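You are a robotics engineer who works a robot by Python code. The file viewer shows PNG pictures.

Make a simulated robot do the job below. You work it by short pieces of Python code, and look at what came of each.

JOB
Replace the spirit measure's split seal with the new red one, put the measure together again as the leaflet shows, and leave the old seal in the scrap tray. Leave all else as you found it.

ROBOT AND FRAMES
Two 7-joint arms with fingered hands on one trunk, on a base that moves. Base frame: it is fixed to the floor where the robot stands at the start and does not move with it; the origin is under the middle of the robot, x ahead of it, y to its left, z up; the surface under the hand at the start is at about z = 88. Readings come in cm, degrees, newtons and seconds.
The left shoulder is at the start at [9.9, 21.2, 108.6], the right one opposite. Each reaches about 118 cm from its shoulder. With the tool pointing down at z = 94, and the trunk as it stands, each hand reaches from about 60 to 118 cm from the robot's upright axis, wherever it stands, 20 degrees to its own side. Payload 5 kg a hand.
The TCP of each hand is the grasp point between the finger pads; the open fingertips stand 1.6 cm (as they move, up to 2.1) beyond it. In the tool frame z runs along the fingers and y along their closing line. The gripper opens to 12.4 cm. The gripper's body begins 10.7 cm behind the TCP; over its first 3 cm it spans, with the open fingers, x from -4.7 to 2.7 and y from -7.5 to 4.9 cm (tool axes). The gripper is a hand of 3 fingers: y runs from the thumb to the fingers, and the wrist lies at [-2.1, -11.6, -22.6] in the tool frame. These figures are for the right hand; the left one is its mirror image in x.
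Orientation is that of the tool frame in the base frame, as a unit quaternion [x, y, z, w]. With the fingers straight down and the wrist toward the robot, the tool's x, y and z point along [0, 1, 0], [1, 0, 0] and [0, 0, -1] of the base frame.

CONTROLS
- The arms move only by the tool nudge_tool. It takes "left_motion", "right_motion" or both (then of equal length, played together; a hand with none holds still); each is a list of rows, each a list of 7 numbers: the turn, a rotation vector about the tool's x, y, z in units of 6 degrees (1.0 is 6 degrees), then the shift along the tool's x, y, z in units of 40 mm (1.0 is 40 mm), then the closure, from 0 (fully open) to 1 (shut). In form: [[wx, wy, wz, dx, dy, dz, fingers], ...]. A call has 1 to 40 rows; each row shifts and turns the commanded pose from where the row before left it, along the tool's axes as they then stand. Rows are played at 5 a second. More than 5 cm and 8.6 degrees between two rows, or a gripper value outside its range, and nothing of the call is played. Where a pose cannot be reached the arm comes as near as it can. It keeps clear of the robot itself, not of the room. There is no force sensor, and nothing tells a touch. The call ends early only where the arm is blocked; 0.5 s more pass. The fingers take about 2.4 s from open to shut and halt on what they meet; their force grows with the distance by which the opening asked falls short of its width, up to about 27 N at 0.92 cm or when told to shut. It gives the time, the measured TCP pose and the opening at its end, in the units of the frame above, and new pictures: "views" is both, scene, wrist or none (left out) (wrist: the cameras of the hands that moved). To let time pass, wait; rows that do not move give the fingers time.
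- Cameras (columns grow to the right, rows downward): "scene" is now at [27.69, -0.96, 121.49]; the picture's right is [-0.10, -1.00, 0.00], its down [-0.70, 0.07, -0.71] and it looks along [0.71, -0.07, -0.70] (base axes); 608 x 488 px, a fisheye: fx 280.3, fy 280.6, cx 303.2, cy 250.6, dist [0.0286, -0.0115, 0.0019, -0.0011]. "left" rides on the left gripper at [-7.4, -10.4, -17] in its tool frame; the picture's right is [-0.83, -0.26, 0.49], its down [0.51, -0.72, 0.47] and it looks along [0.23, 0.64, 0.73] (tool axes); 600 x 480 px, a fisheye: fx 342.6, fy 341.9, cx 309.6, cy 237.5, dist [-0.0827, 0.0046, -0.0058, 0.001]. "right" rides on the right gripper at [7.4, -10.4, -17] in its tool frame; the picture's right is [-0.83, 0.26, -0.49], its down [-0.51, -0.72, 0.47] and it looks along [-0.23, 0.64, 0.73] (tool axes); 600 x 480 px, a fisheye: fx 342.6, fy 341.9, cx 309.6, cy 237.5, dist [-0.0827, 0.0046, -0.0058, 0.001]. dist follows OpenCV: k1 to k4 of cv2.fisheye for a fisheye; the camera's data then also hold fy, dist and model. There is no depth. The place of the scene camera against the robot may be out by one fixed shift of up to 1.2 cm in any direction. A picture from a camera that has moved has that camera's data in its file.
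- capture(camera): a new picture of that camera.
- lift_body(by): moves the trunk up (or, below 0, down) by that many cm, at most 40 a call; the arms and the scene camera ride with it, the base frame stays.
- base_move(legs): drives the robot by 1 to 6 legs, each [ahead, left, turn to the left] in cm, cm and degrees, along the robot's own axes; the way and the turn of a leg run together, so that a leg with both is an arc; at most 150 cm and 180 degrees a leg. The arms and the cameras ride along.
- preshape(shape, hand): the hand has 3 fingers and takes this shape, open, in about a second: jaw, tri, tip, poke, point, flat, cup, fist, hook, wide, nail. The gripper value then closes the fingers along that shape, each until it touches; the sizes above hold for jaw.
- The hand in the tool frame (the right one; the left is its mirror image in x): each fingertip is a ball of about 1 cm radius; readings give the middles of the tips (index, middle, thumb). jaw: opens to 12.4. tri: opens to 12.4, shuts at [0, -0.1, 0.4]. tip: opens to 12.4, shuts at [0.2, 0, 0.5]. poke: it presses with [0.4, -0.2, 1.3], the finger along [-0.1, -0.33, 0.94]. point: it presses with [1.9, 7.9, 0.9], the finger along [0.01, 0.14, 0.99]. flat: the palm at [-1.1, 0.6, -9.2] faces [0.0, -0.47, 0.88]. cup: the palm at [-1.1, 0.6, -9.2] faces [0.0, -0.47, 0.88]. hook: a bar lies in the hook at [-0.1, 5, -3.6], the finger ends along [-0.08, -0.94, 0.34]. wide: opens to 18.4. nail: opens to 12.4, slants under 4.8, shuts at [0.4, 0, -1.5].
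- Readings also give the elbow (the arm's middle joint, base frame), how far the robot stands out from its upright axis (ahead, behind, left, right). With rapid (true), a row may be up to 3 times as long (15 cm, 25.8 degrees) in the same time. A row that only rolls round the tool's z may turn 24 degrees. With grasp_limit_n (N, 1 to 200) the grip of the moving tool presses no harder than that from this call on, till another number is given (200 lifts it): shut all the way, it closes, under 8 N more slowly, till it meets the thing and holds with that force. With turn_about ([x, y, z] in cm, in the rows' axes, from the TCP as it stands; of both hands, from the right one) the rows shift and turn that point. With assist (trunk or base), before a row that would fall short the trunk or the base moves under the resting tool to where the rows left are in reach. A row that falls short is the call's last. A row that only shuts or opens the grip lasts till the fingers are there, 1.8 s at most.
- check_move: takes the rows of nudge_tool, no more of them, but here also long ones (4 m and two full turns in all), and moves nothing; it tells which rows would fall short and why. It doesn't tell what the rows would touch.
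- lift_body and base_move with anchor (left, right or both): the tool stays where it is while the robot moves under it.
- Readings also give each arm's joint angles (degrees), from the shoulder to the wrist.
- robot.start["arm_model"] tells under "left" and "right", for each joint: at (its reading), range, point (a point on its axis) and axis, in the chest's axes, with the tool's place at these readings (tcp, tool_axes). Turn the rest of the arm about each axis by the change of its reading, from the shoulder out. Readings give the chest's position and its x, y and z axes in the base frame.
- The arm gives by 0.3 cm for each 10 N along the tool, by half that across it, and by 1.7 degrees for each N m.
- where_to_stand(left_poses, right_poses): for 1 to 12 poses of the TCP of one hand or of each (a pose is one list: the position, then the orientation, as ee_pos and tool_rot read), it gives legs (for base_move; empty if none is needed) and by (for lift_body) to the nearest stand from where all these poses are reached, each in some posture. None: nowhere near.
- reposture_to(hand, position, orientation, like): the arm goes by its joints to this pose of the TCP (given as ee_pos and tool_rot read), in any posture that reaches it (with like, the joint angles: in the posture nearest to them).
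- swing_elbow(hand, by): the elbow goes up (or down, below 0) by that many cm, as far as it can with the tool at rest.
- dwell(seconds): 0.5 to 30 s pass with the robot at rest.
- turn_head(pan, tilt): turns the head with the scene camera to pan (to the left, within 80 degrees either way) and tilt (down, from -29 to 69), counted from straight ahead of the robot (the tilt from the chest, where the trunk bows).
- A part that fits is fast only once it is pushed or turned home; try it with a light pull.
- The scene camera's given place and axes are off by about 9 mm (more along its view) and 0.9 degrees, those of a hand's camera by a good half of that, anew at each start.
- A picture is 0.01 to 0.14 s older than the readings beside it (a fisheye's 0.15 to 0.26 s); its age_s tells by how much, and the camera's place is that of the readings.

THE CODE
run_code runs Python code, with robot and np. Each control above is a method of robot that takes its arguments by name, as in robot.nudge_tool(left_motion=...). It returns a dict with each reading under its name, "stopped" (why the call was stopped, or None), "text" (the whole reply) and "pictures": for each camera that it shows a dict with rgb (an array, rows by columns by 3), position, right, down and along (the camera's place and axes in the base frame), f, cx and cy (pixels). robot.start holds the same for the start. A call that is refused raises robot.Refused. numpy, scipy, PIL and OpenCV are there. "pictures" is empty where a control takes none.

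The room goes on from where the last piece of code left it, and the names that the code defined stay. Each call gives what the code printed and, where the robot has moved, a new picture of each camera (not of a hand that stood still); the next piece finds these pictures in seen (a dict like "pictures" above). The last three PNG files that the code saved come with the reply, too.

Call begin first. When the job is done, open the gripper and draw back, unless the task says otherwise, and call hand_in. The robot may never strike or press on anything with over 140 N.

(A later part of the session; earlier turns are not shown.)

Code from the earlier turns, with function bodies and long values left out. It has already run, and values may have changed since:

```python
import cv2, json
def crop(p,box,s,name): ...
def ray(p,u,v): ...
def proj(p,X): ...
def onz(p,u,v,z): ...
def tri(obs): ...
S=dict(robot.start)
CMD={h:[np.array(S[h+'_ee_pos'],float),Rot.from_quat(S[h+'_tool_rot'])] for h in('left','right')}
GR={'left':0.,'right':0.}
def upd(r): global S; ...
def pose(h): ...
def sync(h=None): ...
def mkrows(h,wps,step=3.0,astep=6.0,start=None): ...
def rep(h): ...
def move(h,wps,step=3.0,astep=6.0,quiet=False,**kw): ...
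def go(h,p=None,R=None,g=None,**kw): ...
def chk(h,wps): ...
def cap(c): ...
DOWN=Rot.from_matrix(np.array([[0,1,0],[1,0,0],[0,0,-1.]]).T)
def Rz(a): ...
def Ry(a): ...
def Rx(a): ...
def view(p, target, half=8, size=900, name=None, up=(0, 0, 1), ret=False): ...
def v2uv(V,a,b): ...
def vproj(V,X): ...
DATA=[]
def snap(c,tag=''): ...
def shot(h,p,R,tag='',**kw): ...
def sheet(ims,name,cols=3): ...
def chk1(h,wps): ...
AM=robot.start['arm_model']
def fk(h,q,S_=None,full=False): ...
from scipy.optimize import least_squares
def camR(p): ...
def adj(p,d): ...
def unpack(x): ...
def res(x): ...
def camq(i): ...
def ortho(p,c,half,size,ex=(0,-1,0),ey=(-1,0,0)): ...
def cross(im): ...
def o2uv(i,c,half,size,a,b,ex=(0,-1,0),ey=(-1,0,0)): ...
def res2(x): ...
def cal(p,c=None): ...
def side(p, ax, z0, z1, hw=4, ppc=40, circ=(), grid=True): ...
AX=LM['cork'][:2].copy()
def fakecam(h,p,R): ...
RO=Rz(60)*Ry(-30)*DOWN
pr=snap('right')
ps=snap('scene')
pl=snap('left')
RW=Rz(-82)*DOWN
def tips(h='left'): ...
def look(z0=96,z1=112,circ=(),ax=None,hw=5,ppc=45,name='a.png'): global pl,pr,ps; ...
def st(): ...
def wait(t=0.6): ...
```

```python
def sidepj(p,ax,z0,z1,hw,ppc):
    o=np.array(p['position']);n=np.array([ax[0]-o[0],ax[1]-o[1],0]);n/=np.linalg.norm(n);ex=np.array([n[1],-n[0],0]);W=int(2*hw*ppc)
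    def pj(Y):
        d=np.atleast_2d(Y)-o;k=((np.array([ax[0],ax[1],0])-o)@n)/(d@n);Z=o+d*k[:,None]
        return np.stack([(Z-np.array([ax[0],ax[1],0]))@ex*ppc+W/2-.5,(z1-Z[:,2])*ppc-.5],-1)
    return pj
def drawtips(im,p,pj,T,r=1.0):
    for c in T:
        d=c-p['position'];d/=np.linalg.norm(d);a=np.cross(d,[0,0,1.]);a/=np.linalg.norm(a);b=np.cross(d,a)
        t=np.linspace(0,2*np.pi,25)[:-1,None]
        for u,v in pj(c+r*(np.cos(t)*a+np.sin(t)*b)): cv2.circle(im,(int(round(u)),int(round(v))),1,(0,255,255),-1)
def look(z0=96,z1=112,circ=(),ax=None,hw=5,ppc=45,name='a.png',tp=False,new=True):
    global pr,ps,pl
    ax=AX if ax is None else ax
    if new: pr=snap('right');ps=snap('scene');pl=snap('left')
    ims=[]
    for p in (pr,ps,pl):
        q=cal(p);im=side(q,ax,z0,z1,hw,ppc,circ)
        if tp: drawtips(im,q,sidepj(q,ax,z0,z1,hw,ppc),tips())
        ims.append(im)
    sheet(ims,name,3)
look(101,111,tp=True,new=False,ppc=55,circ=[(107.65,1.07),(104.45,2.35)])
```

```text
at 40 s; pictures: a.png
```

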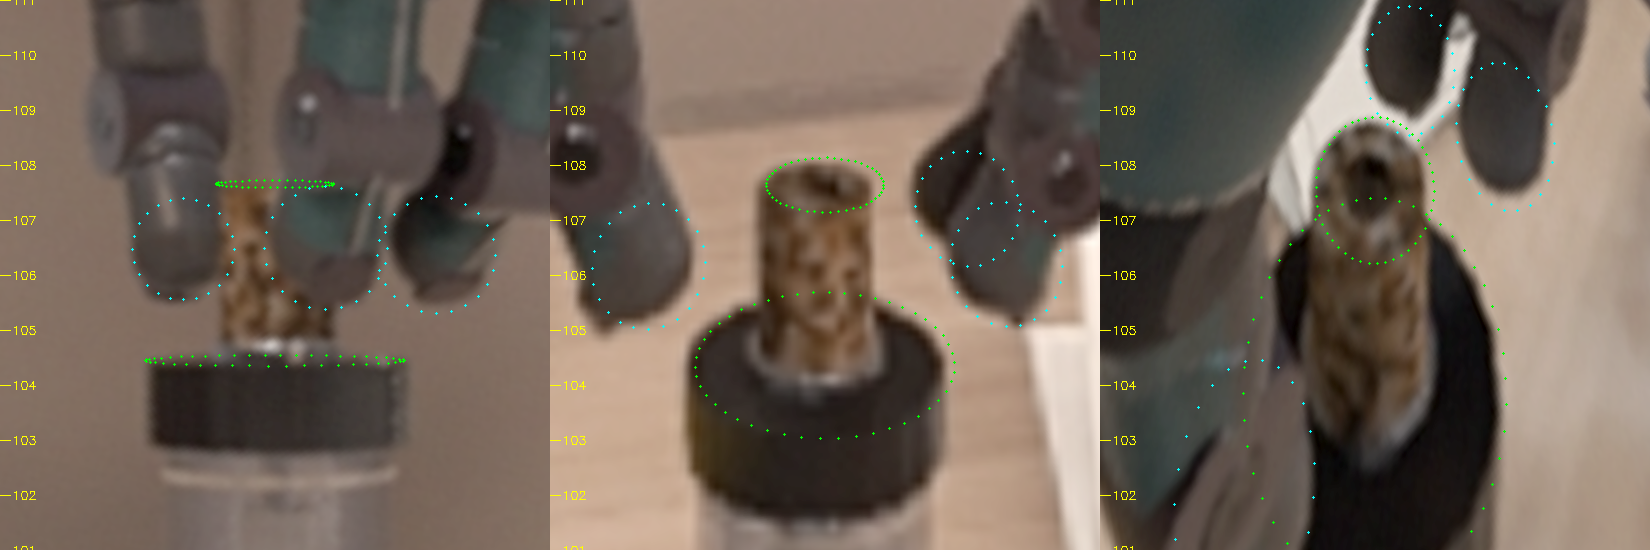

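```python
go('left',None,None,1.0,grasp_limit_n=15); wait(0.8); st(); rep('left')
look(98,112,name='a.png',ppc=40)
go('left',(*AX,107.5),step=0.2); wait(); st(); rep('left')
look(98,112,name='b.png',ppc=40)
```

```text
left pos [ 60.26  -4.09 107.04] err [ 0.02 -0.04  0.14] roterr [-0.11 -0.12  0.15] w 1.16 stop None t 41.3
tips [[-1.26, 1.22, 0.53], [1.33, 1.36, 0.36], [-0.01, -1.82, 0.38]] w 1.01
left pos [ 60.2   -4.07 107.02] err [-0.04 -0.02  0.12] roterr [-0.11 -0.12  0.15] w 1.01 stop None t 42.1
left pos [ 60.07  -3.99 107.61] err [-0.17  0.06  0.11] roterr [-0.11 -0.12  0.15] w 0.88 stop None t 43.2
tips [[-1.32, 1.09, 0.51], [1.31, 1.36, 0.47], [0.09, -1.75, 0.35]] w 0.89
left pos [ 60.06  -4.   107.57] err [-0.18  0.05  0.07] roterr [-0.11 -0.12  0.15] w 0.89 stop None t 43.8
at 44 s; pictures: scene, left, a.png, b.png
```

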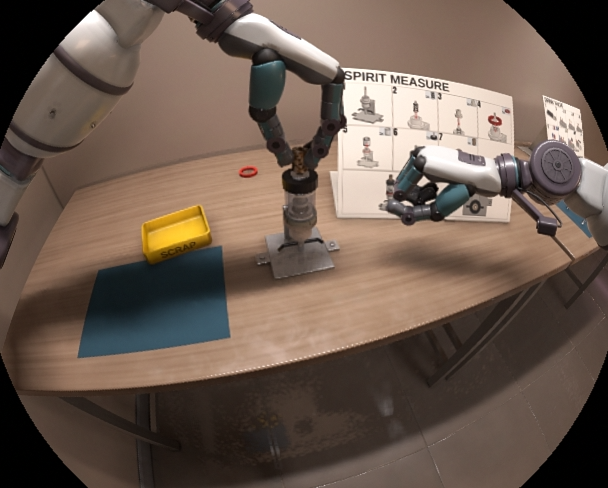

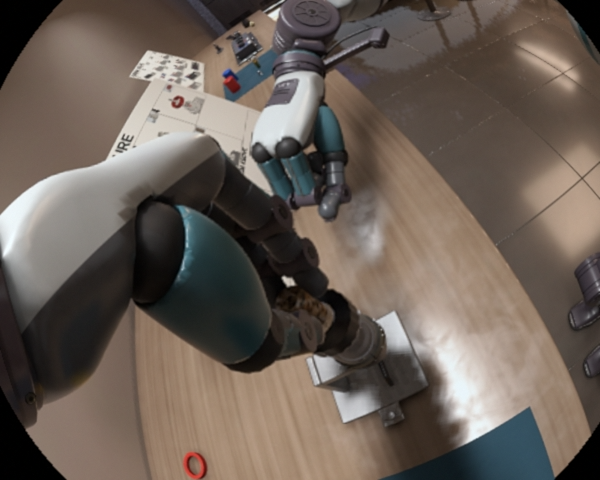

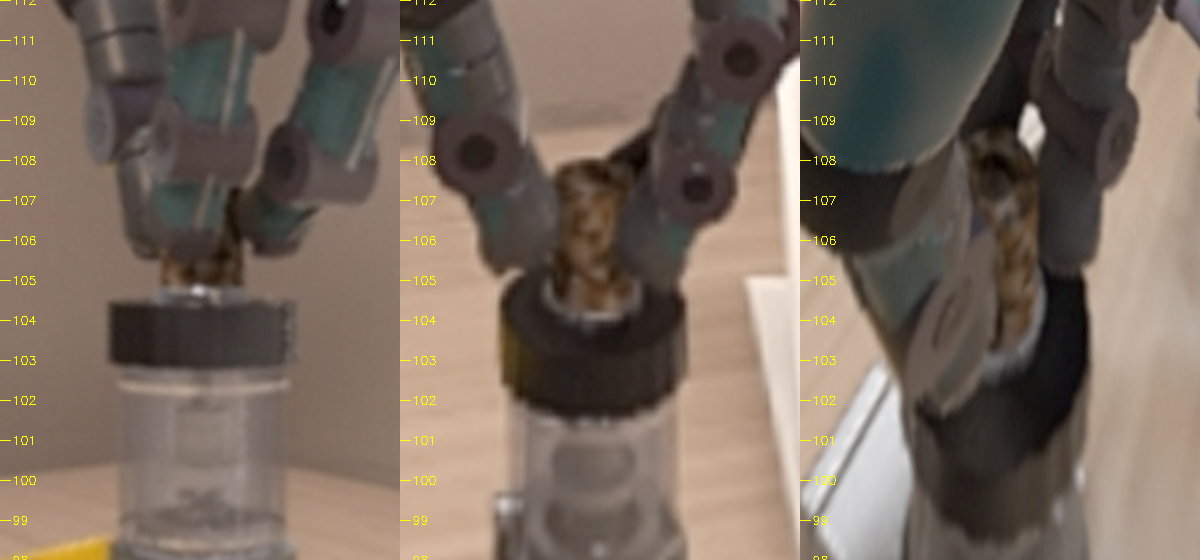

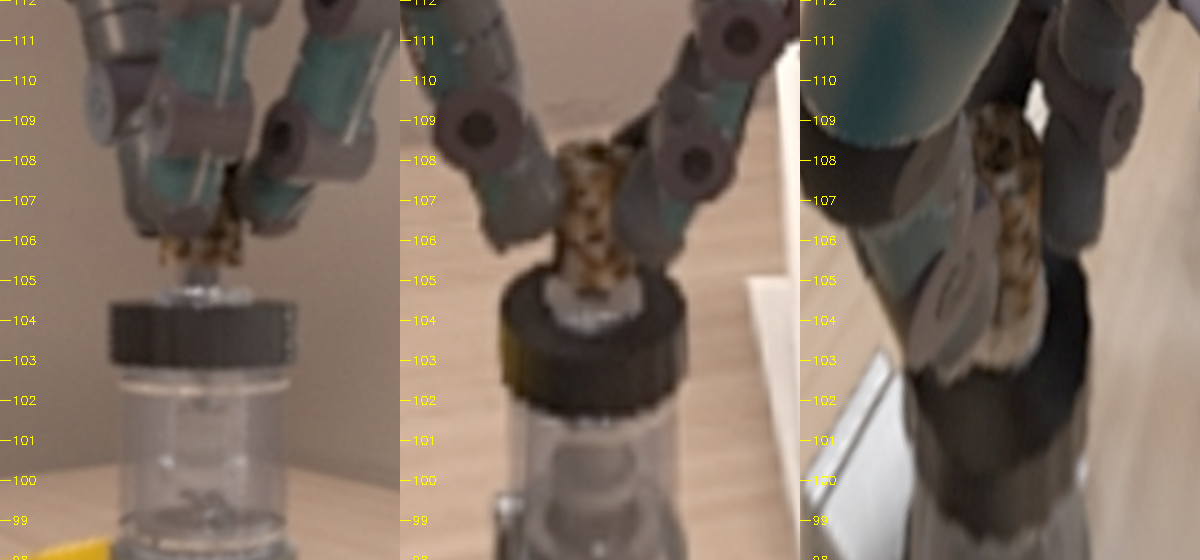

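```python
go('left',(*AX,110.5),step=0.4); wait(); st(); rep('left')
look(101,113,name='a.png',ppc=50)
```

```text
left pos [ 60.15  -4.01 110.63] err [-0.09  0.04  0.13] roterr [-0.11 -0.12  0.15] w 0.89 stop None t 45.8
tips [[-1.18, 1.21, 0.47], [1.17, 1.45, 0.44], [0.01, -1.67, 0.34]] w 0.89
left pos [ 60.17  -4.02 110.62] err [-0.07  0.03  0.12] roterr [-0.11 -0.12  0.15] w 0.89 stop None t 46.4
at 46 s; pictures: scene, left, a.png
```

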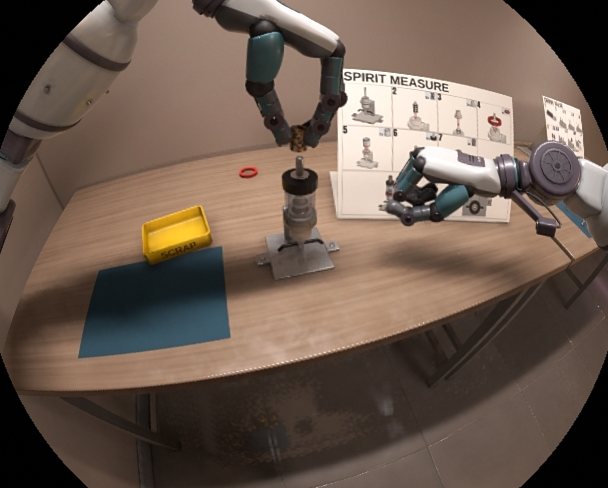

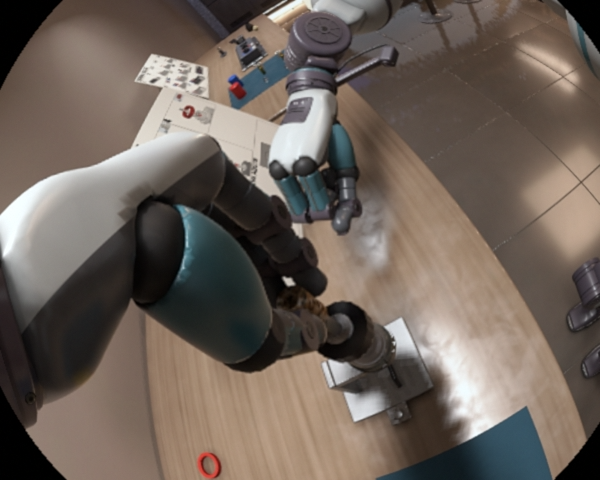

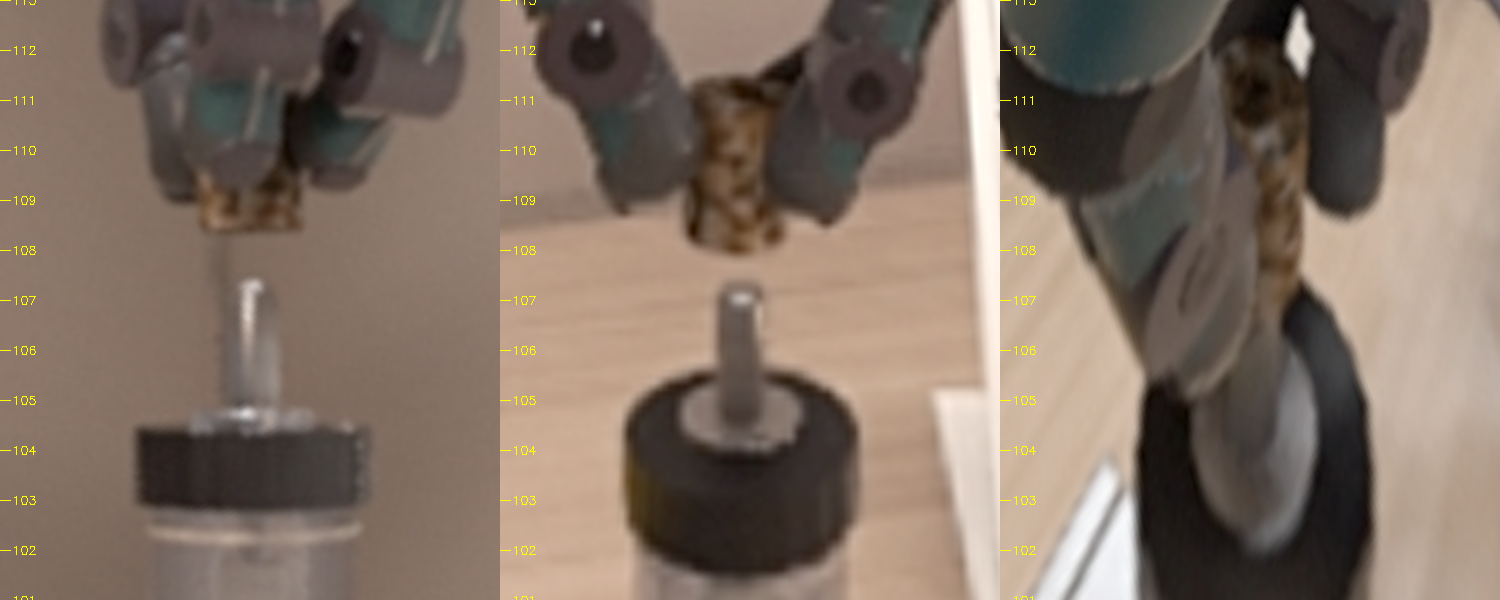

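```python
PK=dict(cork=np.array([51,14.]),cap=np.array([58.5,15.]),glass=np.array([55,26.]))
w=[((*AX,113),None),((*PK['cork'],113),None),((*PK['cork'],92),None)]
print(chk1('left',w+[((*PK['cork'],90.2),None)]))
move('left',w,step=2.0); go('left',(*PK['cork'],90.7),step=0.4); wait(); st(); rep('left')
look(86,96,ax=PK['cork'],circ=[(88.14,1.07)],ppc=50,tp=True)
```

```text
every row is in reach
STOPPED clock: 50.4
left_ee_pos: [51.2, 12.87, 112.43]
left_tool_rot: [0.998, 0.063, 0.001, 0.004]
left_gripper_width: 0.88
left_shape: tri
left_fingertips: [[-1.23, 1.11, 0.44], [1.35, 1.43, 0.37], [0.01, -1.67, 0.34]]
left_joint angles: [119.7, 53.5, -42.9, 124.2, 116.8, -88.8, -4.8]
left_elbow: [40.47, 57.8, 107.64]
right_ee_pos: [61.69, -20.18, 95.98]
right_tool_rot: [0.254, 0.932, 0.251, 0.066]
right_gripper_width: 0.0
right_shape: fist
right_fingertips: [[0.76, -0.62, -6.94], [-1.32, -0.95, -6.87], [2.72, 2.0, -2.3]]
right_joint angles: [-8.6, 99.8, 42.7, 128.5, 132.6, -22.0, -42.3]
right_elbow: [18.94, -68.25, 114.18]
left joints allow a turn about the tool's z of: [130.0, -130.0]
trunk travel left (down, up): [-27.4, 28.9]
robot x, y, heading: [-0.12, -0.02, -0.2]
stands out: [65.0, 29.7, 67.6, 76.6]
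chest position: [8.27, -0.13, 109.79]
chest axes: [[0.8072, -0.0032, -0.5902], [0.0038, 1.0, -0.0003], [0.5902, -0.0021, 0.8073]]
head pan, tilt: [-5.5, 44.4]
stopped in row 15 (left hand): the arm was blocked; the commanded pose is now the measured one
left pos [ 51.2   12.87 112.43] err [ 0.2  -1.13 20.43] roterr [-0.45 -0.15 -0.78] w 0.88 stop stopped in row 15 (left hand): the arm was blocked; the commanded pose is now the measured one t 50.4
STOPPED clock: 50.9
left_ee_pos: [51.12, 12.76, 112.48]
left_tool_rot: [0.998, 0.063, 0.0, 0.004]
left_gripper_width: 0.88
left_shape: tri
left_fingertips: [[-1.23, 1.11, 0.44], [1.35, 1.43, 0.37], [-0.01, -1.73, 0.4]]
left_joint angles: [119.8, 53.6, -43.2, 124.2, 116.9, -88.6, -4.9]
left_elbow: [40.55, 57.99, 107.81]
right_ee_pos: [61.65, -20.23, 95.98]
right_tool_rot: [0.254, 0.932, 0.249, 0.067]
right_gripper_width: 0.0
right_shape: fist
right_fingertips: [[0.76, -0.62, -6.94], [-1.32, -0.95, -6.87], [2.72, 2.0, -2.3]]
right_joint angles: [-8.6, 99.8, 42.6, 128.4, 132.5, -21.9, -42.3]
right_elbow: [19.18, -68.31, 114.55]
left joints allow a turn about the tool's z of: [130.0, -130.0]
trunk travel left (down, up): [-27.5, 28.9]
robot x, y, heading: [-0.13, 0.0, -0.2]
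stands out: [65.0, 29.7, 67.5, 76.7]
chest position: [8.24, -0.17, 109.75]
chest axes: [[0.8077, -0.0029, -0.5897], [0.0039, 1.0, 0.0004], [0.5896, -0.0026, 0.8077]]
head pan, tilt: [-5.5, 44.4]
stopped in row 1 (left hand): the arm was blocked; the commanded pose is now the measured one
left pos [ 51.12  12.76 112.48] err [ 0.12 -1.24 21.78] roterr [-0.01  0.11 -0.  ] w 0.88 stop stopped in row 1 (left hand): the arm was blocked; the commanded pose is now the measured one t 50.9
tips [[-1.23, 1.11, 0.44], [1.35, 1.43, 0.37], [-0.01, -1.73, 0.4]] w 0.88
left pos [ 51.16  12.77 112.47] err [ 0.04  0.01 -0.01] roterr [ 0.11  0.12 -0.11] w 0.88 stop None t 51.5
at 51 s; pictures: scene, right, left, a.png
```

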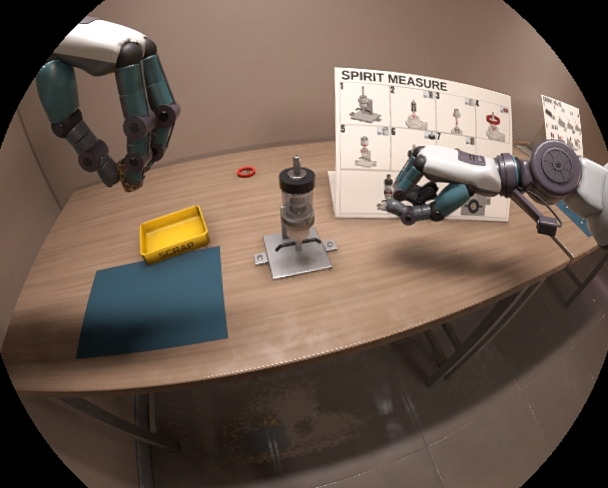

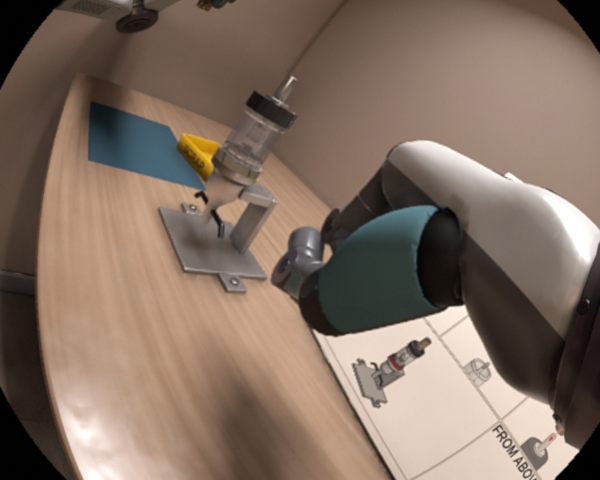

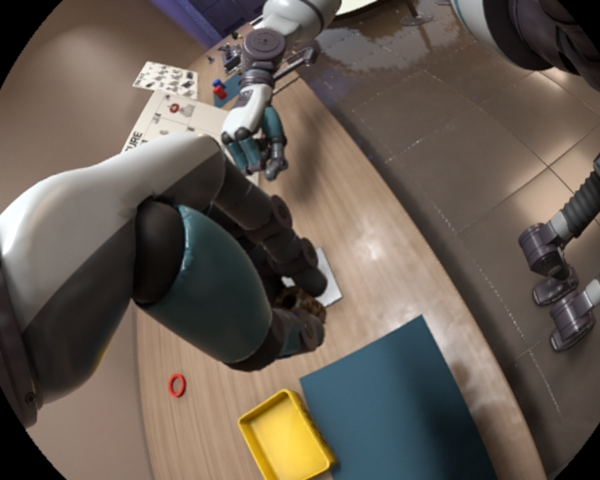

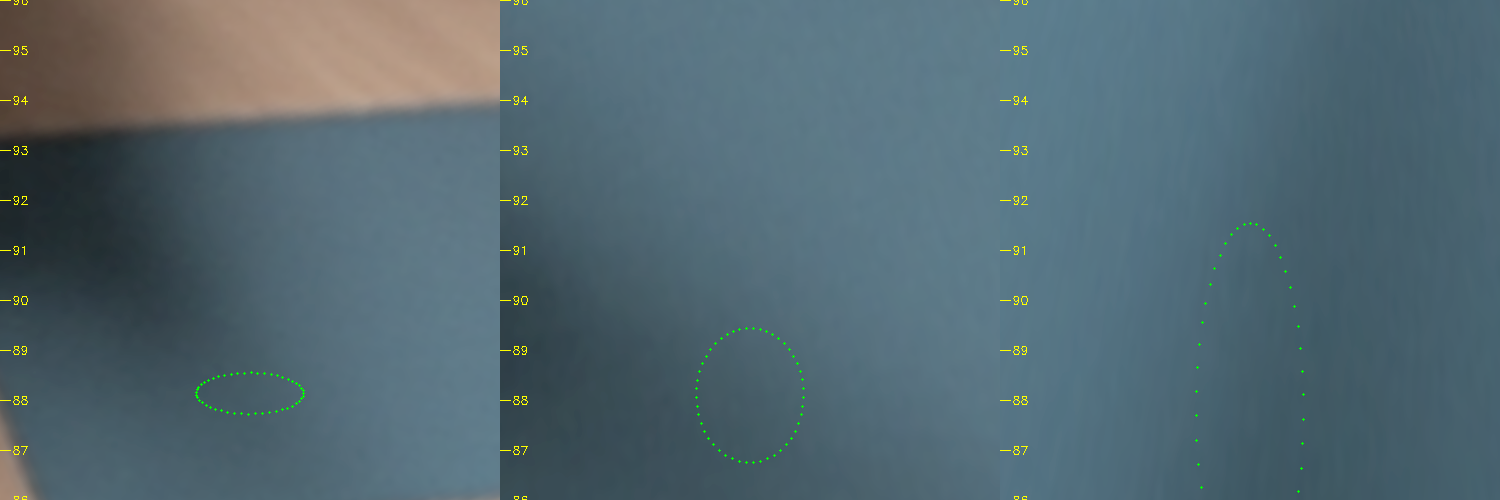

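```python
class Stop(Exception): pass
def move(h,wps,step=3.0,astep=6.0,quiet=False,**kw):
    rows,p,R,g=mkrows(h,wps,step,astep)
    for i in range(0,len(rows),40):
        r=upd(robot.nudge_tool(**{h+'_motion':rows[i:i+40]},**kw))
        if r['stopped']:
            GR[h]=g; CMD[h]=[p,R]; rep(h); sync(h); print(S[h+'_elbow'],S['stands out']); raise Stop(r['stopped'])
    CMD[h]=[p,R];GR[h]=g
    if not quiet: rep(h)
    return r
print('table corner',onz(cal(ps),73,190,88.1),onz(cal(ps),35,265,88.1),onz(cal(ps),15,330,88.1))
print(onz(camq(3),130,54,88.1),onz(camq(3),343,101,88.1))
r=upd(robot.turn_head(pan=65,tilt=20)); print(r['text'])
```

```text
table corner [98.15 64.93 88.1 ] [64.97 57.79 88.1 ] [47.25 52.96 88.1 ]
[34.8  53.15 88.1 ] [97.6  66.29 88.1 ]
clock: 53.3
left_ee_pos: [51.16, 12.76, 112.47]
left_tool_rot: [0.998, 0.062, -0.001, 0.003]
left_gripper_width: 0.88
left_shape: tri
left_fingertips: [[-1.23, 1.11, 0.44], [1.35, 1.43, 0.37], [-0.01, -1.73, 0.4]]
left_joint angles: [119.9, 53.6, -43.2, 124.2, 116.9, -88.6, -4.9]
left_elbow: [40.62, 57.94, 107.97]
right_ee_pos: [61.67, -20.22, 95.98]
right_tool_rot: [0.256, 0.932, 0.25, 0.066]
right_gripper_width: 0.0
right_shape: fist
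right_fingertips: [[0.76, -0.62, -6.94], [-1.32, -0.95, -6.87], [2.72, 2.0, -2.3]]
right_joint angles: [-8.6, 99.9, 42.6, 128.5, 132.5, -21.9, -42.2]
right_elbow: [19.18, -68.31, 114.55]
trunk travel left (down, up): [-27.5, 28.9]
robot x, y, heading: [-0.13, -0.02, -0.3]
stands out: [65.0, 29.7, 67.6, 76.6]
chest position: [8.28, -0.15, 109.75]
chest axes: [[0.8075, -0.0036, -0.5899], [0.0044, 1.0, 0.0], [0.5899, -0.0026, 0.8075]]
head pan, tilt: [65.1, 20.0]
at 53 s; pictures: scene
```

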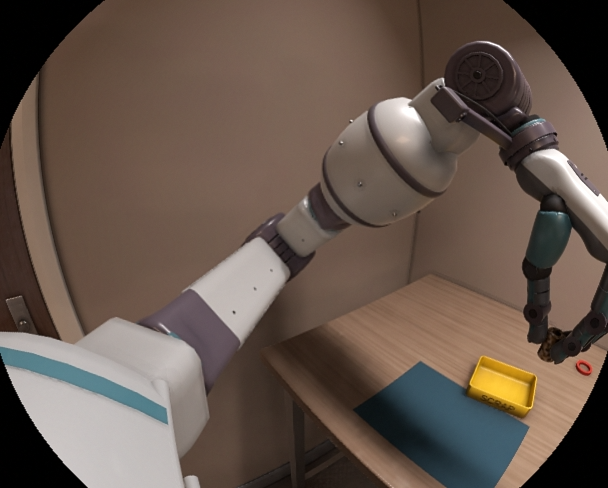

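```python
pw=r['pictures']['scene'];pw['cam']='scene';pw=cal(pw)
go('left',(57,3,113),RW,step=1.5); print(S['left_elbow'],S['stands out'],S['robot x, y, heading'])
print('table',onz(pw,263,349,88.1),onz(pw,430,275,88.1))
print('floor/wall',onz(pw,235,484,0),onz(pw,335,452,0),onz(pw,215,484,8),onz(pw,330,443,8))
print('corner',ray(pw,410,280),ray(pw,422,100),ray(camq(3),400,40),ray(cal(ps),62,205))
def hit2(r1,r2):
    A=np.array([r1[1][:2],-r2[1][:2]]).T;t=np.linalg.solve(A,r2[0][:2]-r1[0][:2]);return r1[0][:2]+t[0]*r1[1][:2]
print(hit2(ray(pw,422,100),ray(camq(3),400,40)))
upd(robot.turn_head(pan=-5.5,tilt=44.4))
```

```text
left pos [ 56.88   2.84 112.92] err [-0.12 -0.16 -0.08] roterr [-0.35  0.09 -0.32] w 0.88 stop None t 55.5
[48.54, 49.54, 109.36] [65.0, 29.8, 59.0, 76.6] [-0.13, -0.02, -0.3]
table [34.76 55.51 88.1 ] [96.5  64.58 88.1 ]
floor/wall [17.43 69.67  0.  ] [65.89 67.25 -0.  ] [ 9.7  68.43  8.  ] [63.66 69.06  8.  ]
corner (array([ 22.77,  10.43, 127.27]), array([ 0.69,  0.59, -0.42])) (array([ 22.77,  10.43, 127.27]), array([0.74, 0.64, 0.19])) (array([ 55.35, -19.31, 133.43]), array([ 0.44,  0.88, -0.18])) (array([ 28.23,  -1.21, 122.48]), array([ 0.64,  0.68, -0.36]))
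[108.08  84.57]
at 57 s; pictures: scene, left
```

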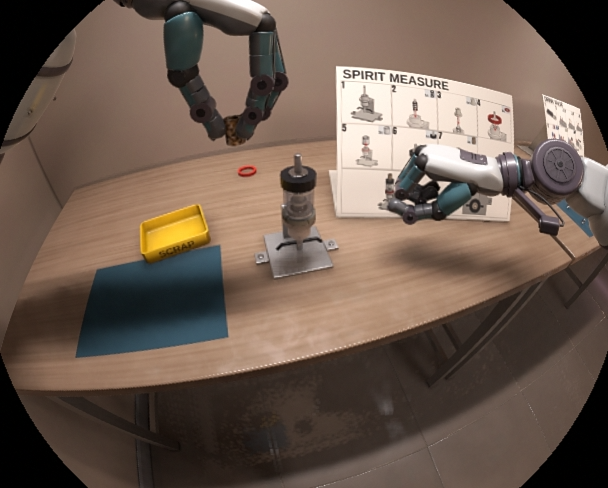

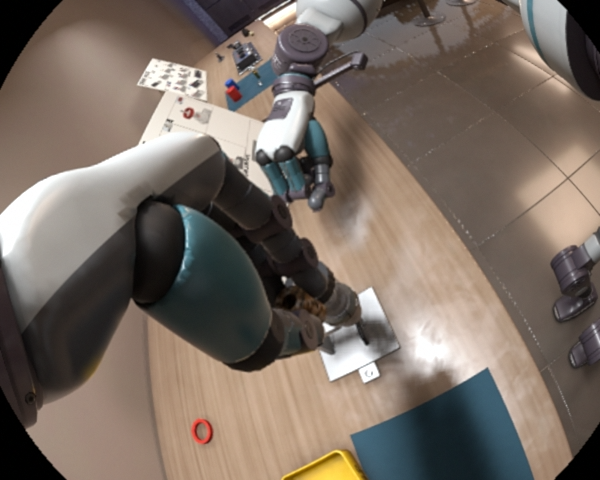

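```python
go('left',(57,3,117),RW,step=1.5)
go('right',(59,-22,102),RO,step=1.5)
r=upd(robot.base_move(legs=[[-4,-13,0]])); print(r['text']); sync()
```

```text
left pos [ 57.1    2.85 117.14] err [ 0.1  -0.15  0.14] roterr [-0.11 -0.01 -0.09] w 0.88 stop None t 58.3
right pos [ 59.13 -22.2  102.02] err [ 0.13 -0.2   0.02] roterr [ 0.07  0.05 -0.73] w 0.0 stop None t 59.8
clock: 62.0
left_ee_pos: [52.84, -10.23, 117.06]
left_tool_rot: [0.998, 0.068, 0.0, 0.0]
left_gripper_width: 0.92
left_shape: tri
left_fingertips: [[-1.38, 1.09, 0.52], [1.35, 1.43, 0.37], [-0.04, -1.74, 0.31]]
left_joint angles: [127.6, 38.1, -49.2, 112.6, 110.3, -90.3, 0.0]
left_elbow: [45.22, 34.95, 111.55]
right_ee_pos: [55.11, -35.31, 101.99]
right_tool_rot: [0.256, 0.932, 0.249, 0.066]
right_gripper_width: 0.0
right_shape: fist
right_fingertips: [[0.76, -0.62, -6.94], [-1.32, -0.95, -6.87], [2.72, 2.0, -2.3]]
right_joint angles: [0.7, 94.7, 44.2, 129.8, 128.5, -31.7, -32.8]
right_elbow: [11.26, -81.41, 112.08]
trunk travel left (down, up): [-27.3, 29.0]
robot x, y, heading: [-3.98, -13.39, -0.3]
stands out: [64.4, 29.7, 57.8, 77.1]
chest position: [4.18, -13.32, 109.63]
chest axes: [[0.8065, -0.0042, -0.5913], [0.0055, 1.0, 0.0004], [0.5913, -0.0036, 0.8065]]
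head pan, tilt: [-5.4, 44.4]
at 62 s; pictures: scene, right, left
```

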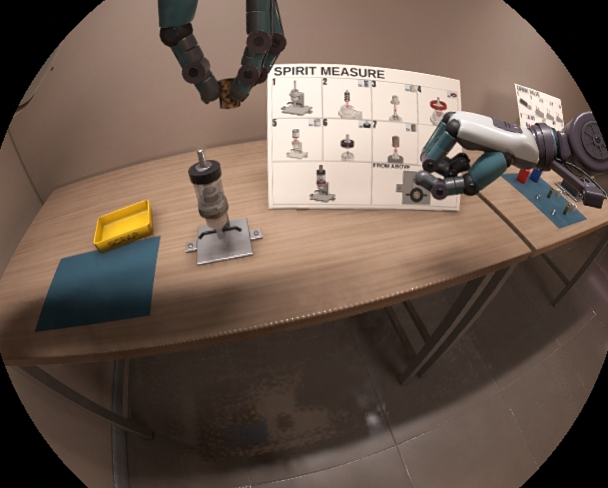

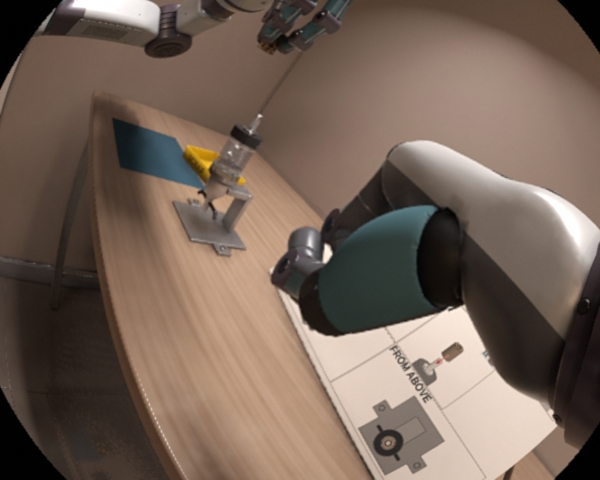

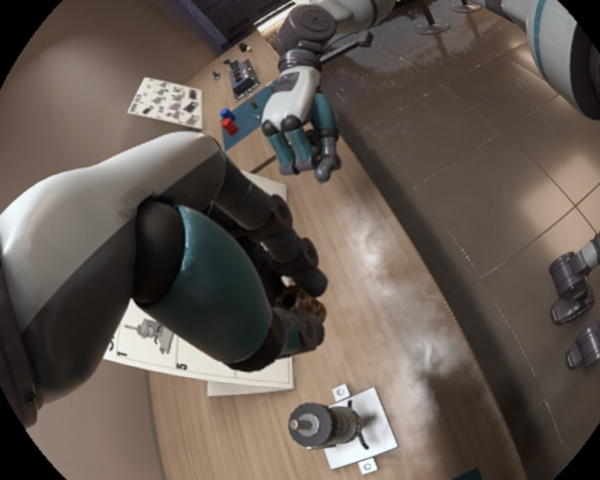

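```python
upd(robot.turn_head(pan=20,tilt=38))
def elb(): print('elbow',S['left_elbow'],'leftmost',round(S['stands out'][2]+S['robot x, y, heading'][1],1),S['left_joint angles'])
def guard():
    elb()
    if S['stands out'][2]+S['robot x, y, heading'][1]>60 or S['left_elbow'][2]<99: raise Stop('elbow')
print(chk1('right',[((59,-22,102),RO),((61.5,-20,96),RO)]))
move('right',[((59,-22,102),RO),((61.5,-20,96),RO)],step=2); print(S['right_elbow'])
for p in [(53,3,116),(51,14,113),(51,14,104),(51,14,97),(51,14,92)]:
    go('left',p,RW,step=2); guard()
look(86,96,ax=PK['cork'],circ=[(88.14,1.07)],ppc=50,tp=True)
```

```text
every row is in reach
right pos [ 61.33 -19.84  95.97] err [-0.17  0.16 -0.03] roterr [-0.02 -0.08 -0.14] w 0.0 stop None t 66.0
[28.24, -73.16, 125.38]
left pos [ 52.92   2.93 115.71] err [-0.08 -0.07 -0.29] roterr [-0.12  0.11 -0.2 ] w 0.96 stop None t 67.8
elbow [37.91, 43.72, 108.59] leftmost 53.3 [121.5, 51.4, -42.6, 113.3, 116.4, -94.5, -11.1]
left pos [ 51.11  14.26 112.81] err [ 0.11  0.26 -0.19] roterr [-0.12  0.11 -0.2 ] w 0.96 stop None t 69.4
elbow [28.34, 50.46, 106.66] leftmost 59.8 [114.2, 65.3, -37.9, 114.3, 122.0, -95.7, -22.9]
left pos [ 51.03  14.07 103.99] err [ 0.03  0.07 -0.01] roterr [-0.02  0.23 -0.09] w 0.96 stop None t 70.8
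elbow [23.5, 52.19, 104.14] leftmost 61.4 [103.5, 70.6, -38.9, 120.2, 118.5, -87.2, -28.5]
Traceback (most recent call last):
  File "code25", line 10, in <module>
    go('left',p,RW,step=2); guard()
                            ~~~~~^^
  File "code25", line 6, in guard
    if S['stands out'][2]+S['robot x, y, heading'][1]>60 or S['left_elbow'][2]<99: raise Stop('elbow')
                                                                                   ^^^^^^^^^^^^^^^^^^^
Stop: elbow
at 71 s; pictures: scene, right, left
```

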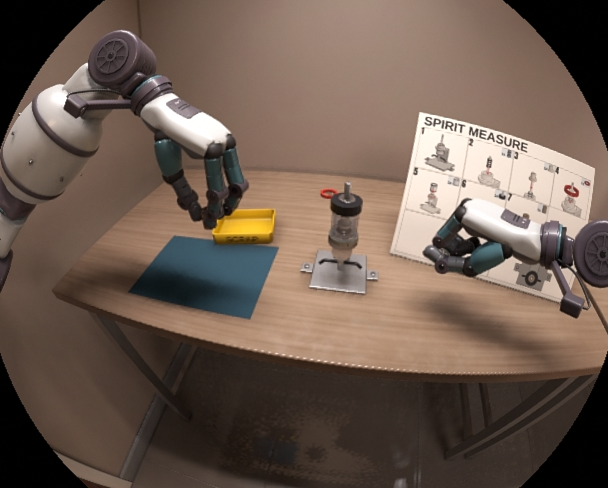

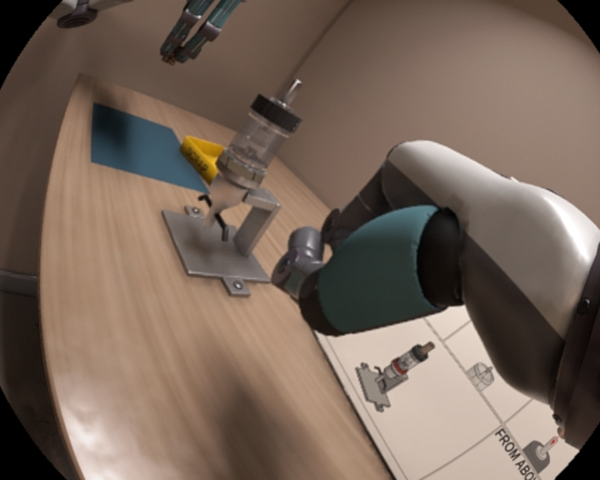

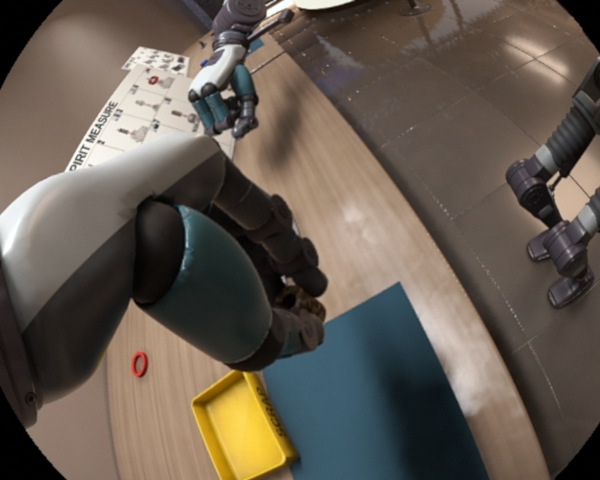

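```python
def margin(): e=S['left_elbow']; return 57.9+0.148*(e[0]-40.5)-e[1]
def elb(): print('elbow',S['left_elbow'],'margin',round(margin(),1),S['left_joint angles'])
def guard():
    elb()
    if margin()<3.0 or S['left_elbow'][2]<99: raise Stop('elbow')
r=upd(robot.swing_elbow(hand='left',by=25)); print(r['stopped']); rep('left'); elb(); st()
```

```text
None
left pos [ 51.03  14.05 103.98] err [ 0.03  0.05 -0.02] roterr [-0.12  0.11 -0.09] w 0.97 stop None t 73.9
elbow [18.39, 53.31, 116.92] margin 1.3 [165.4, 76.1, -110.2, 120.2, 129.9, -71.6, -39.2]
tips [[-1.38, 1.09, 0.52], [1.35, 1.43, 0.37], [-0.04, -1.74, 0.31]] w 0.97
at 74 s; pictures: scene
```

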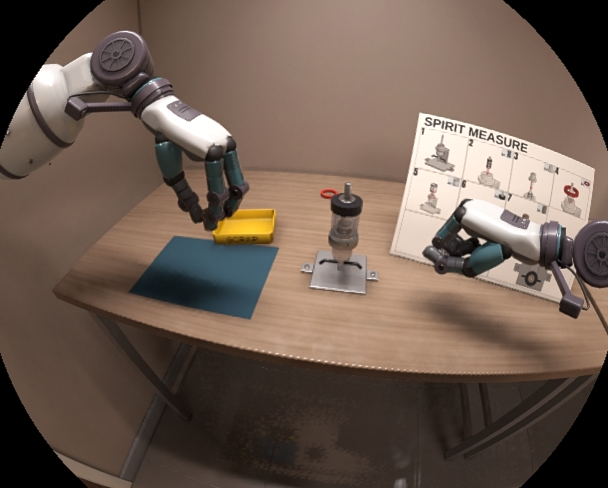

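```python
r=upd(robot.swing_elbow(hand='left',by=-18)); print(r['stopped']); rep('left'); elb()
p,R,pts=fk('left',S['left_joint angles'],full=True); print(pts)
def ik(h,p,R,q0,ez=None):
    rg=np.array(AM[h]['range'])
    def f(q):
        a,b,pts=fk(h,q,full=True)
        return np.r_[a-p,np.degrees((b*R.inv()).as_rotvec()),0.002*(q-q0),0 if ez is None else 0.3*(pts[3][2]-ez)]
    s=least_squares(f,np.clip(q0,rg[:,0]+.1,rg[:,1]-.1),bounds=(rg[:,0],rg[:,1])); return s.x,fk(h,s.x,full=True)[2][3],np.abs(s.fun[:6]).max()
q0=np.array(S['left_joint angles'])
for q in [(51,14),(58.5,14),(51,10.5),(50.5,-2),(51,-10),(68,18)]:
    for yaw in [-82,-45,-10]:
        qq,e,err=ik('left',np.array([*q,90.2]),Rz(yaw)*DOWN,q0,103); print(q,yaw,e,'margin %.1f'%(57.9+0.148*(e[0]-40.5)-e[1]),round(err,2))
```

```text
None
left pos [ 50.99  14.09 104.  ] err [-0.01  0.09  0.  ] roterr [-0.13  0.22 -0.2 ] w 0.97 stop None t 77.7
elbow [26.47, 50.44, 99.83] margin 5.4 [94.3, 64.9, -25.4, 120.2, 115.1, -93.8, -25.1]
[[  5.8   -0.61 108.43]
 [  5.85   7.77 108.43]
 [ 11.08  20.74 105.2 ]
 [ 26.18  50.34  99.7 ]
 [ 36.03  44.1  108.47]
 [ 51.46  25.61 126.41]
 [ 51.9   22.32 122.03]]
(51, 14) -82 [ 18.54  53.72 102.99] margin 0.9 0.0
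(51, 14) -45 [ 14.21  54.7  103.  ] margin -0.7 0.0
(51, 14) -10 [ 16.3   54.28 103.  ] margin 0.0 0.0
(58.5, 14) -82 [ 24.41  51.67 102.99] margin 3.8 0.0
(58.5, 14) -45 [ 20.25  53.21 102.99] margin 1.7 0.0
(58.5, 14) -10 [ 21.62  52.75 102.99] margin 2.4 0.0
(51, 10.5) -82 [ 21.06  52.95 102.99] margin 2.1 0.0
(51, 10.5) -45 [ 17.41  54.02 103.  ] margin 0.5 0.0
(51, 10.5) -10 [ 20.56  53.11 102.99] margin 1.8 0.29
(50.5, -2) -82 [ 31.16  48.16 102.99] margin 8.4 0.0
(50.5, -2) -45 [ 30.23  48.72 102.99] margin 7.7 0.0
(50.5, -2) -10 [ 35.79  44.86 102.99] margin 12.3 0.88
(51, -10) -82 [ 38.11  42.86 102.99] margin 14.7 0.0
(51, -10) -45 [ 38.47  42.52 102.99] margin 15.1 0.0
(51, -10) -10 [ 43.34  37.2  102.99] margin 21.1 0.0
(68, 18) -82 [ 29.79  48.99 102.99] margin 7.3 0.0
(68, 18) -45 [ 25.15  51.35 102.99] margin 4.3 0.0
(68, 18) -10 [ 25.15  51.36 102.99] margin 4.3 0.0
at 78 s; pictures: scene
```

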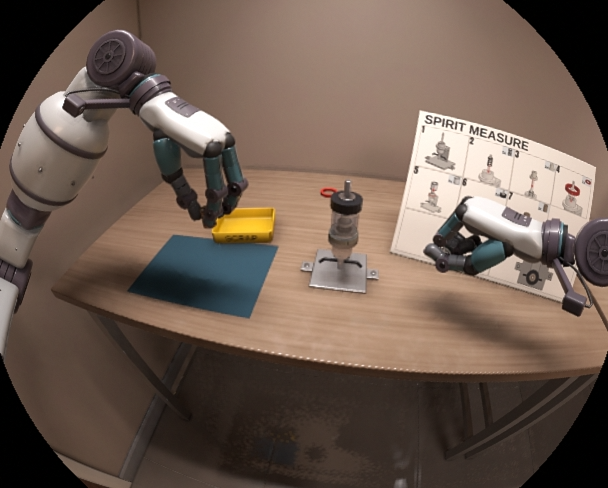

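```python
go('right',(58,-20,100),RO,step=1.5)
go('left',(51,14,110),RW,step=2); elb()
r=upd(robot.base_move(legs=[[0,-9,0]])); print(r['stopped'],S['robot x, y, heading']); sync()
upd(robot.turn_head(pan=30,tilt=36))
print(chk1('right',[((58,-20,100),RO),((61.5,-20,96),RO)]))
move('right',[((58,-20,100),RO),((61.5,-20,96),RO)],step=2); print(S['right_elbow'],S['right_joint angles'])
for p in [(51,14,108),(51,14,100),(51,14,95),(51,14,91.5)]:
    go('left',p,RW,step=2); elb()
    if margin()<4: raise Stop('elbow')
wait()
look(86,96,ax=PK['cork'],circ=[(88.14,1.07)],ppc=50,tp=True)
```

```text
right pos [ 57.75 -19.84  99.96] err [-0.25  0.16 -0.04] roterr [-0.01 -0.03  0.11] w 0.0 stop None t 79.0
left pos [ 51.02  13.86 109.76] err [ 0.02 -0.14 -0.24] roterr [-0.01  0.11 -0.2 ] w 0.97 stop None t 80.0
elbow [29.87, 49.07, 101.22] margin 7.3 [102.6, 61.2, -25.8, 116.6, 117.4, -99.5, -20.8]
None [-4.3, -22.28, -0.5]
every row is in reach
right pos [ 61.47 -19.8   96.16] err [-0.03  0.2   0.16] roterr [ 0.04  0.13 -0.08] w 0.0 stop None t 84.5
[34.91, -70.47, 135.24] [-7.1, 143.3, 35.8, 127.5, 132.7, 14.4, -19.4]
left pos [ 51.05  14.51 107.93] err [ 0.05  0.51 -0.07] roterr [-0.24  0.1  -0.32] w 0.97 stop None t 86.0
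elbow [22.32, 43.66, 102.12] margin 11.5 [93.1, 70.8, -19.5, 111.6, 120.8, -100.8, -34.2]
left pos [51.05 14.44 99.95] err [ 0.05  0.44 -0.05] roterr [-0.02  0.23 -0.32] w 0.97 stop None t 87.2
elbow [16.78, 44.76, 102.22] margin 9.6 [80.6, 76.9, -19.4, 115.6, 119.5, -90.6, -41.8]
left pos [50.95 14.41 95.08] err [-0.05  0.41  0.08] roterr [-0.13  0.22 -0.32] w 0.97 stop None t 88.2
elbow [14.79, 45.58, 103.13] margin 8.5 [72.9, 80.0, -19.3, 117.3, 118.5, -84.3, -46.1]
left pos [50.82 14.19 91.55] err [-0.18  0.19  0.05] roterr [-0.02  0.23 -0.32] w 0.97 stop None t 88.9
elbow [13.21, 45.7, 103.26] margin 8.2 [68.1, 81.7, -19.8, 118.2, 117.6, -79.8, -49.0]
at 90 s; pictures: scene, left, a.png
```

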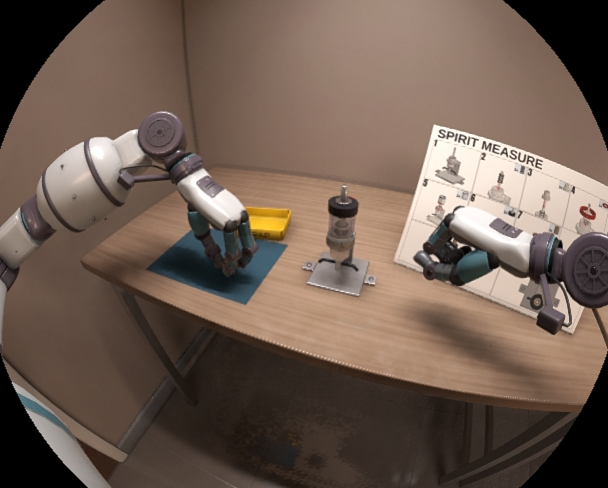

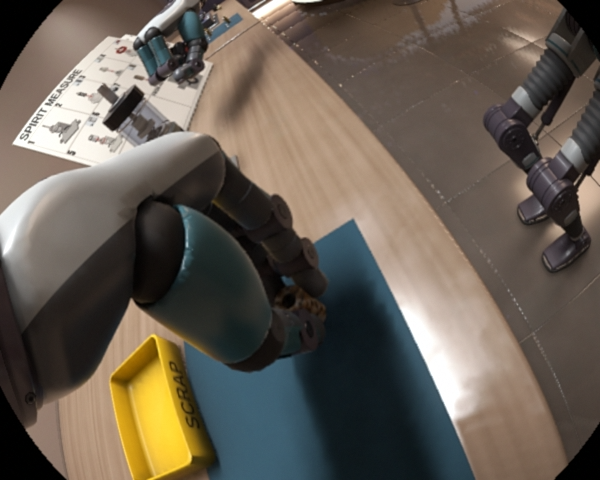

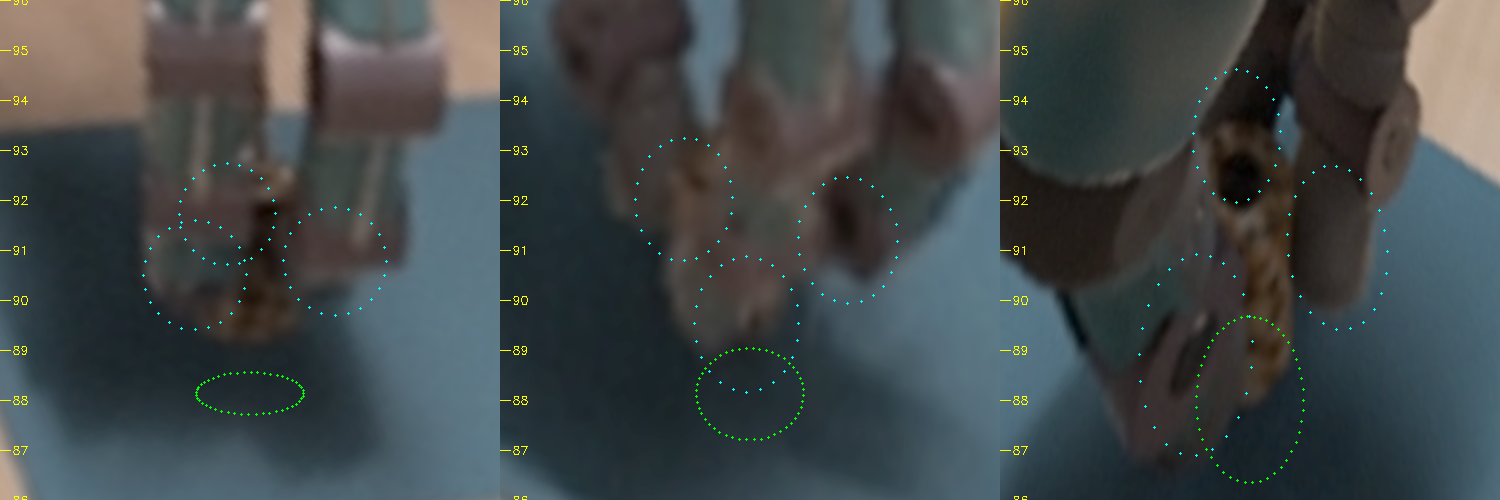

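```python
go('left',(51,14,90.1),step=0.3); wait(); rep('left'); st()
look(86,96,ax=PK['cork'],circ=[(88.14,1.07)],ppc=40,name='b.png')
def opento(g,n=6,g0=None):
    g0=g0 if g0 is not None else 1-S['left_gripper_width']/12.3+0.04
    move('left',[(None,None,float(min(1,x))) for x in np.linspace(g0,g,n)],quiet=True)
opento(0.68); wait(); st()
go('left',(51,14,96),step=1.0); wait()
look(86,96,ax=PK['cork'],circ=[(88.14,1.07),(91.05,1.07)],ppc=40)
```

```text
left pos [51.13 14.2  90.22] err [0.13 0.2  0.12] roterr [-0.12  0.11 -0.32] w 1.0 stop None t 90.9
left pos [51.13 14.2  90.23] err [0.13 0.2  0.13] roterr [-0.12  0.11 -0.32] w 1.0 stop None t 91.5
tips [[-1.38, 1.09, 0.52], [1.35, 1.43, 0.37], [-0.04, -1.74, 0.31]] w 1.0
tips [[-1.21, 2.85, 0.5], [1.37, 2.88, 0.5], [-0.01, -3.09, 0.33]] w 3.87
left pos [51.07 14.18 95.96] err [ 0.07  0.18 -0.04] roterr [-0.13  0.22  0.26] w 3.87 stop None t 96.6
at 97 s; pictures: scene, left, b.png, a.png
```

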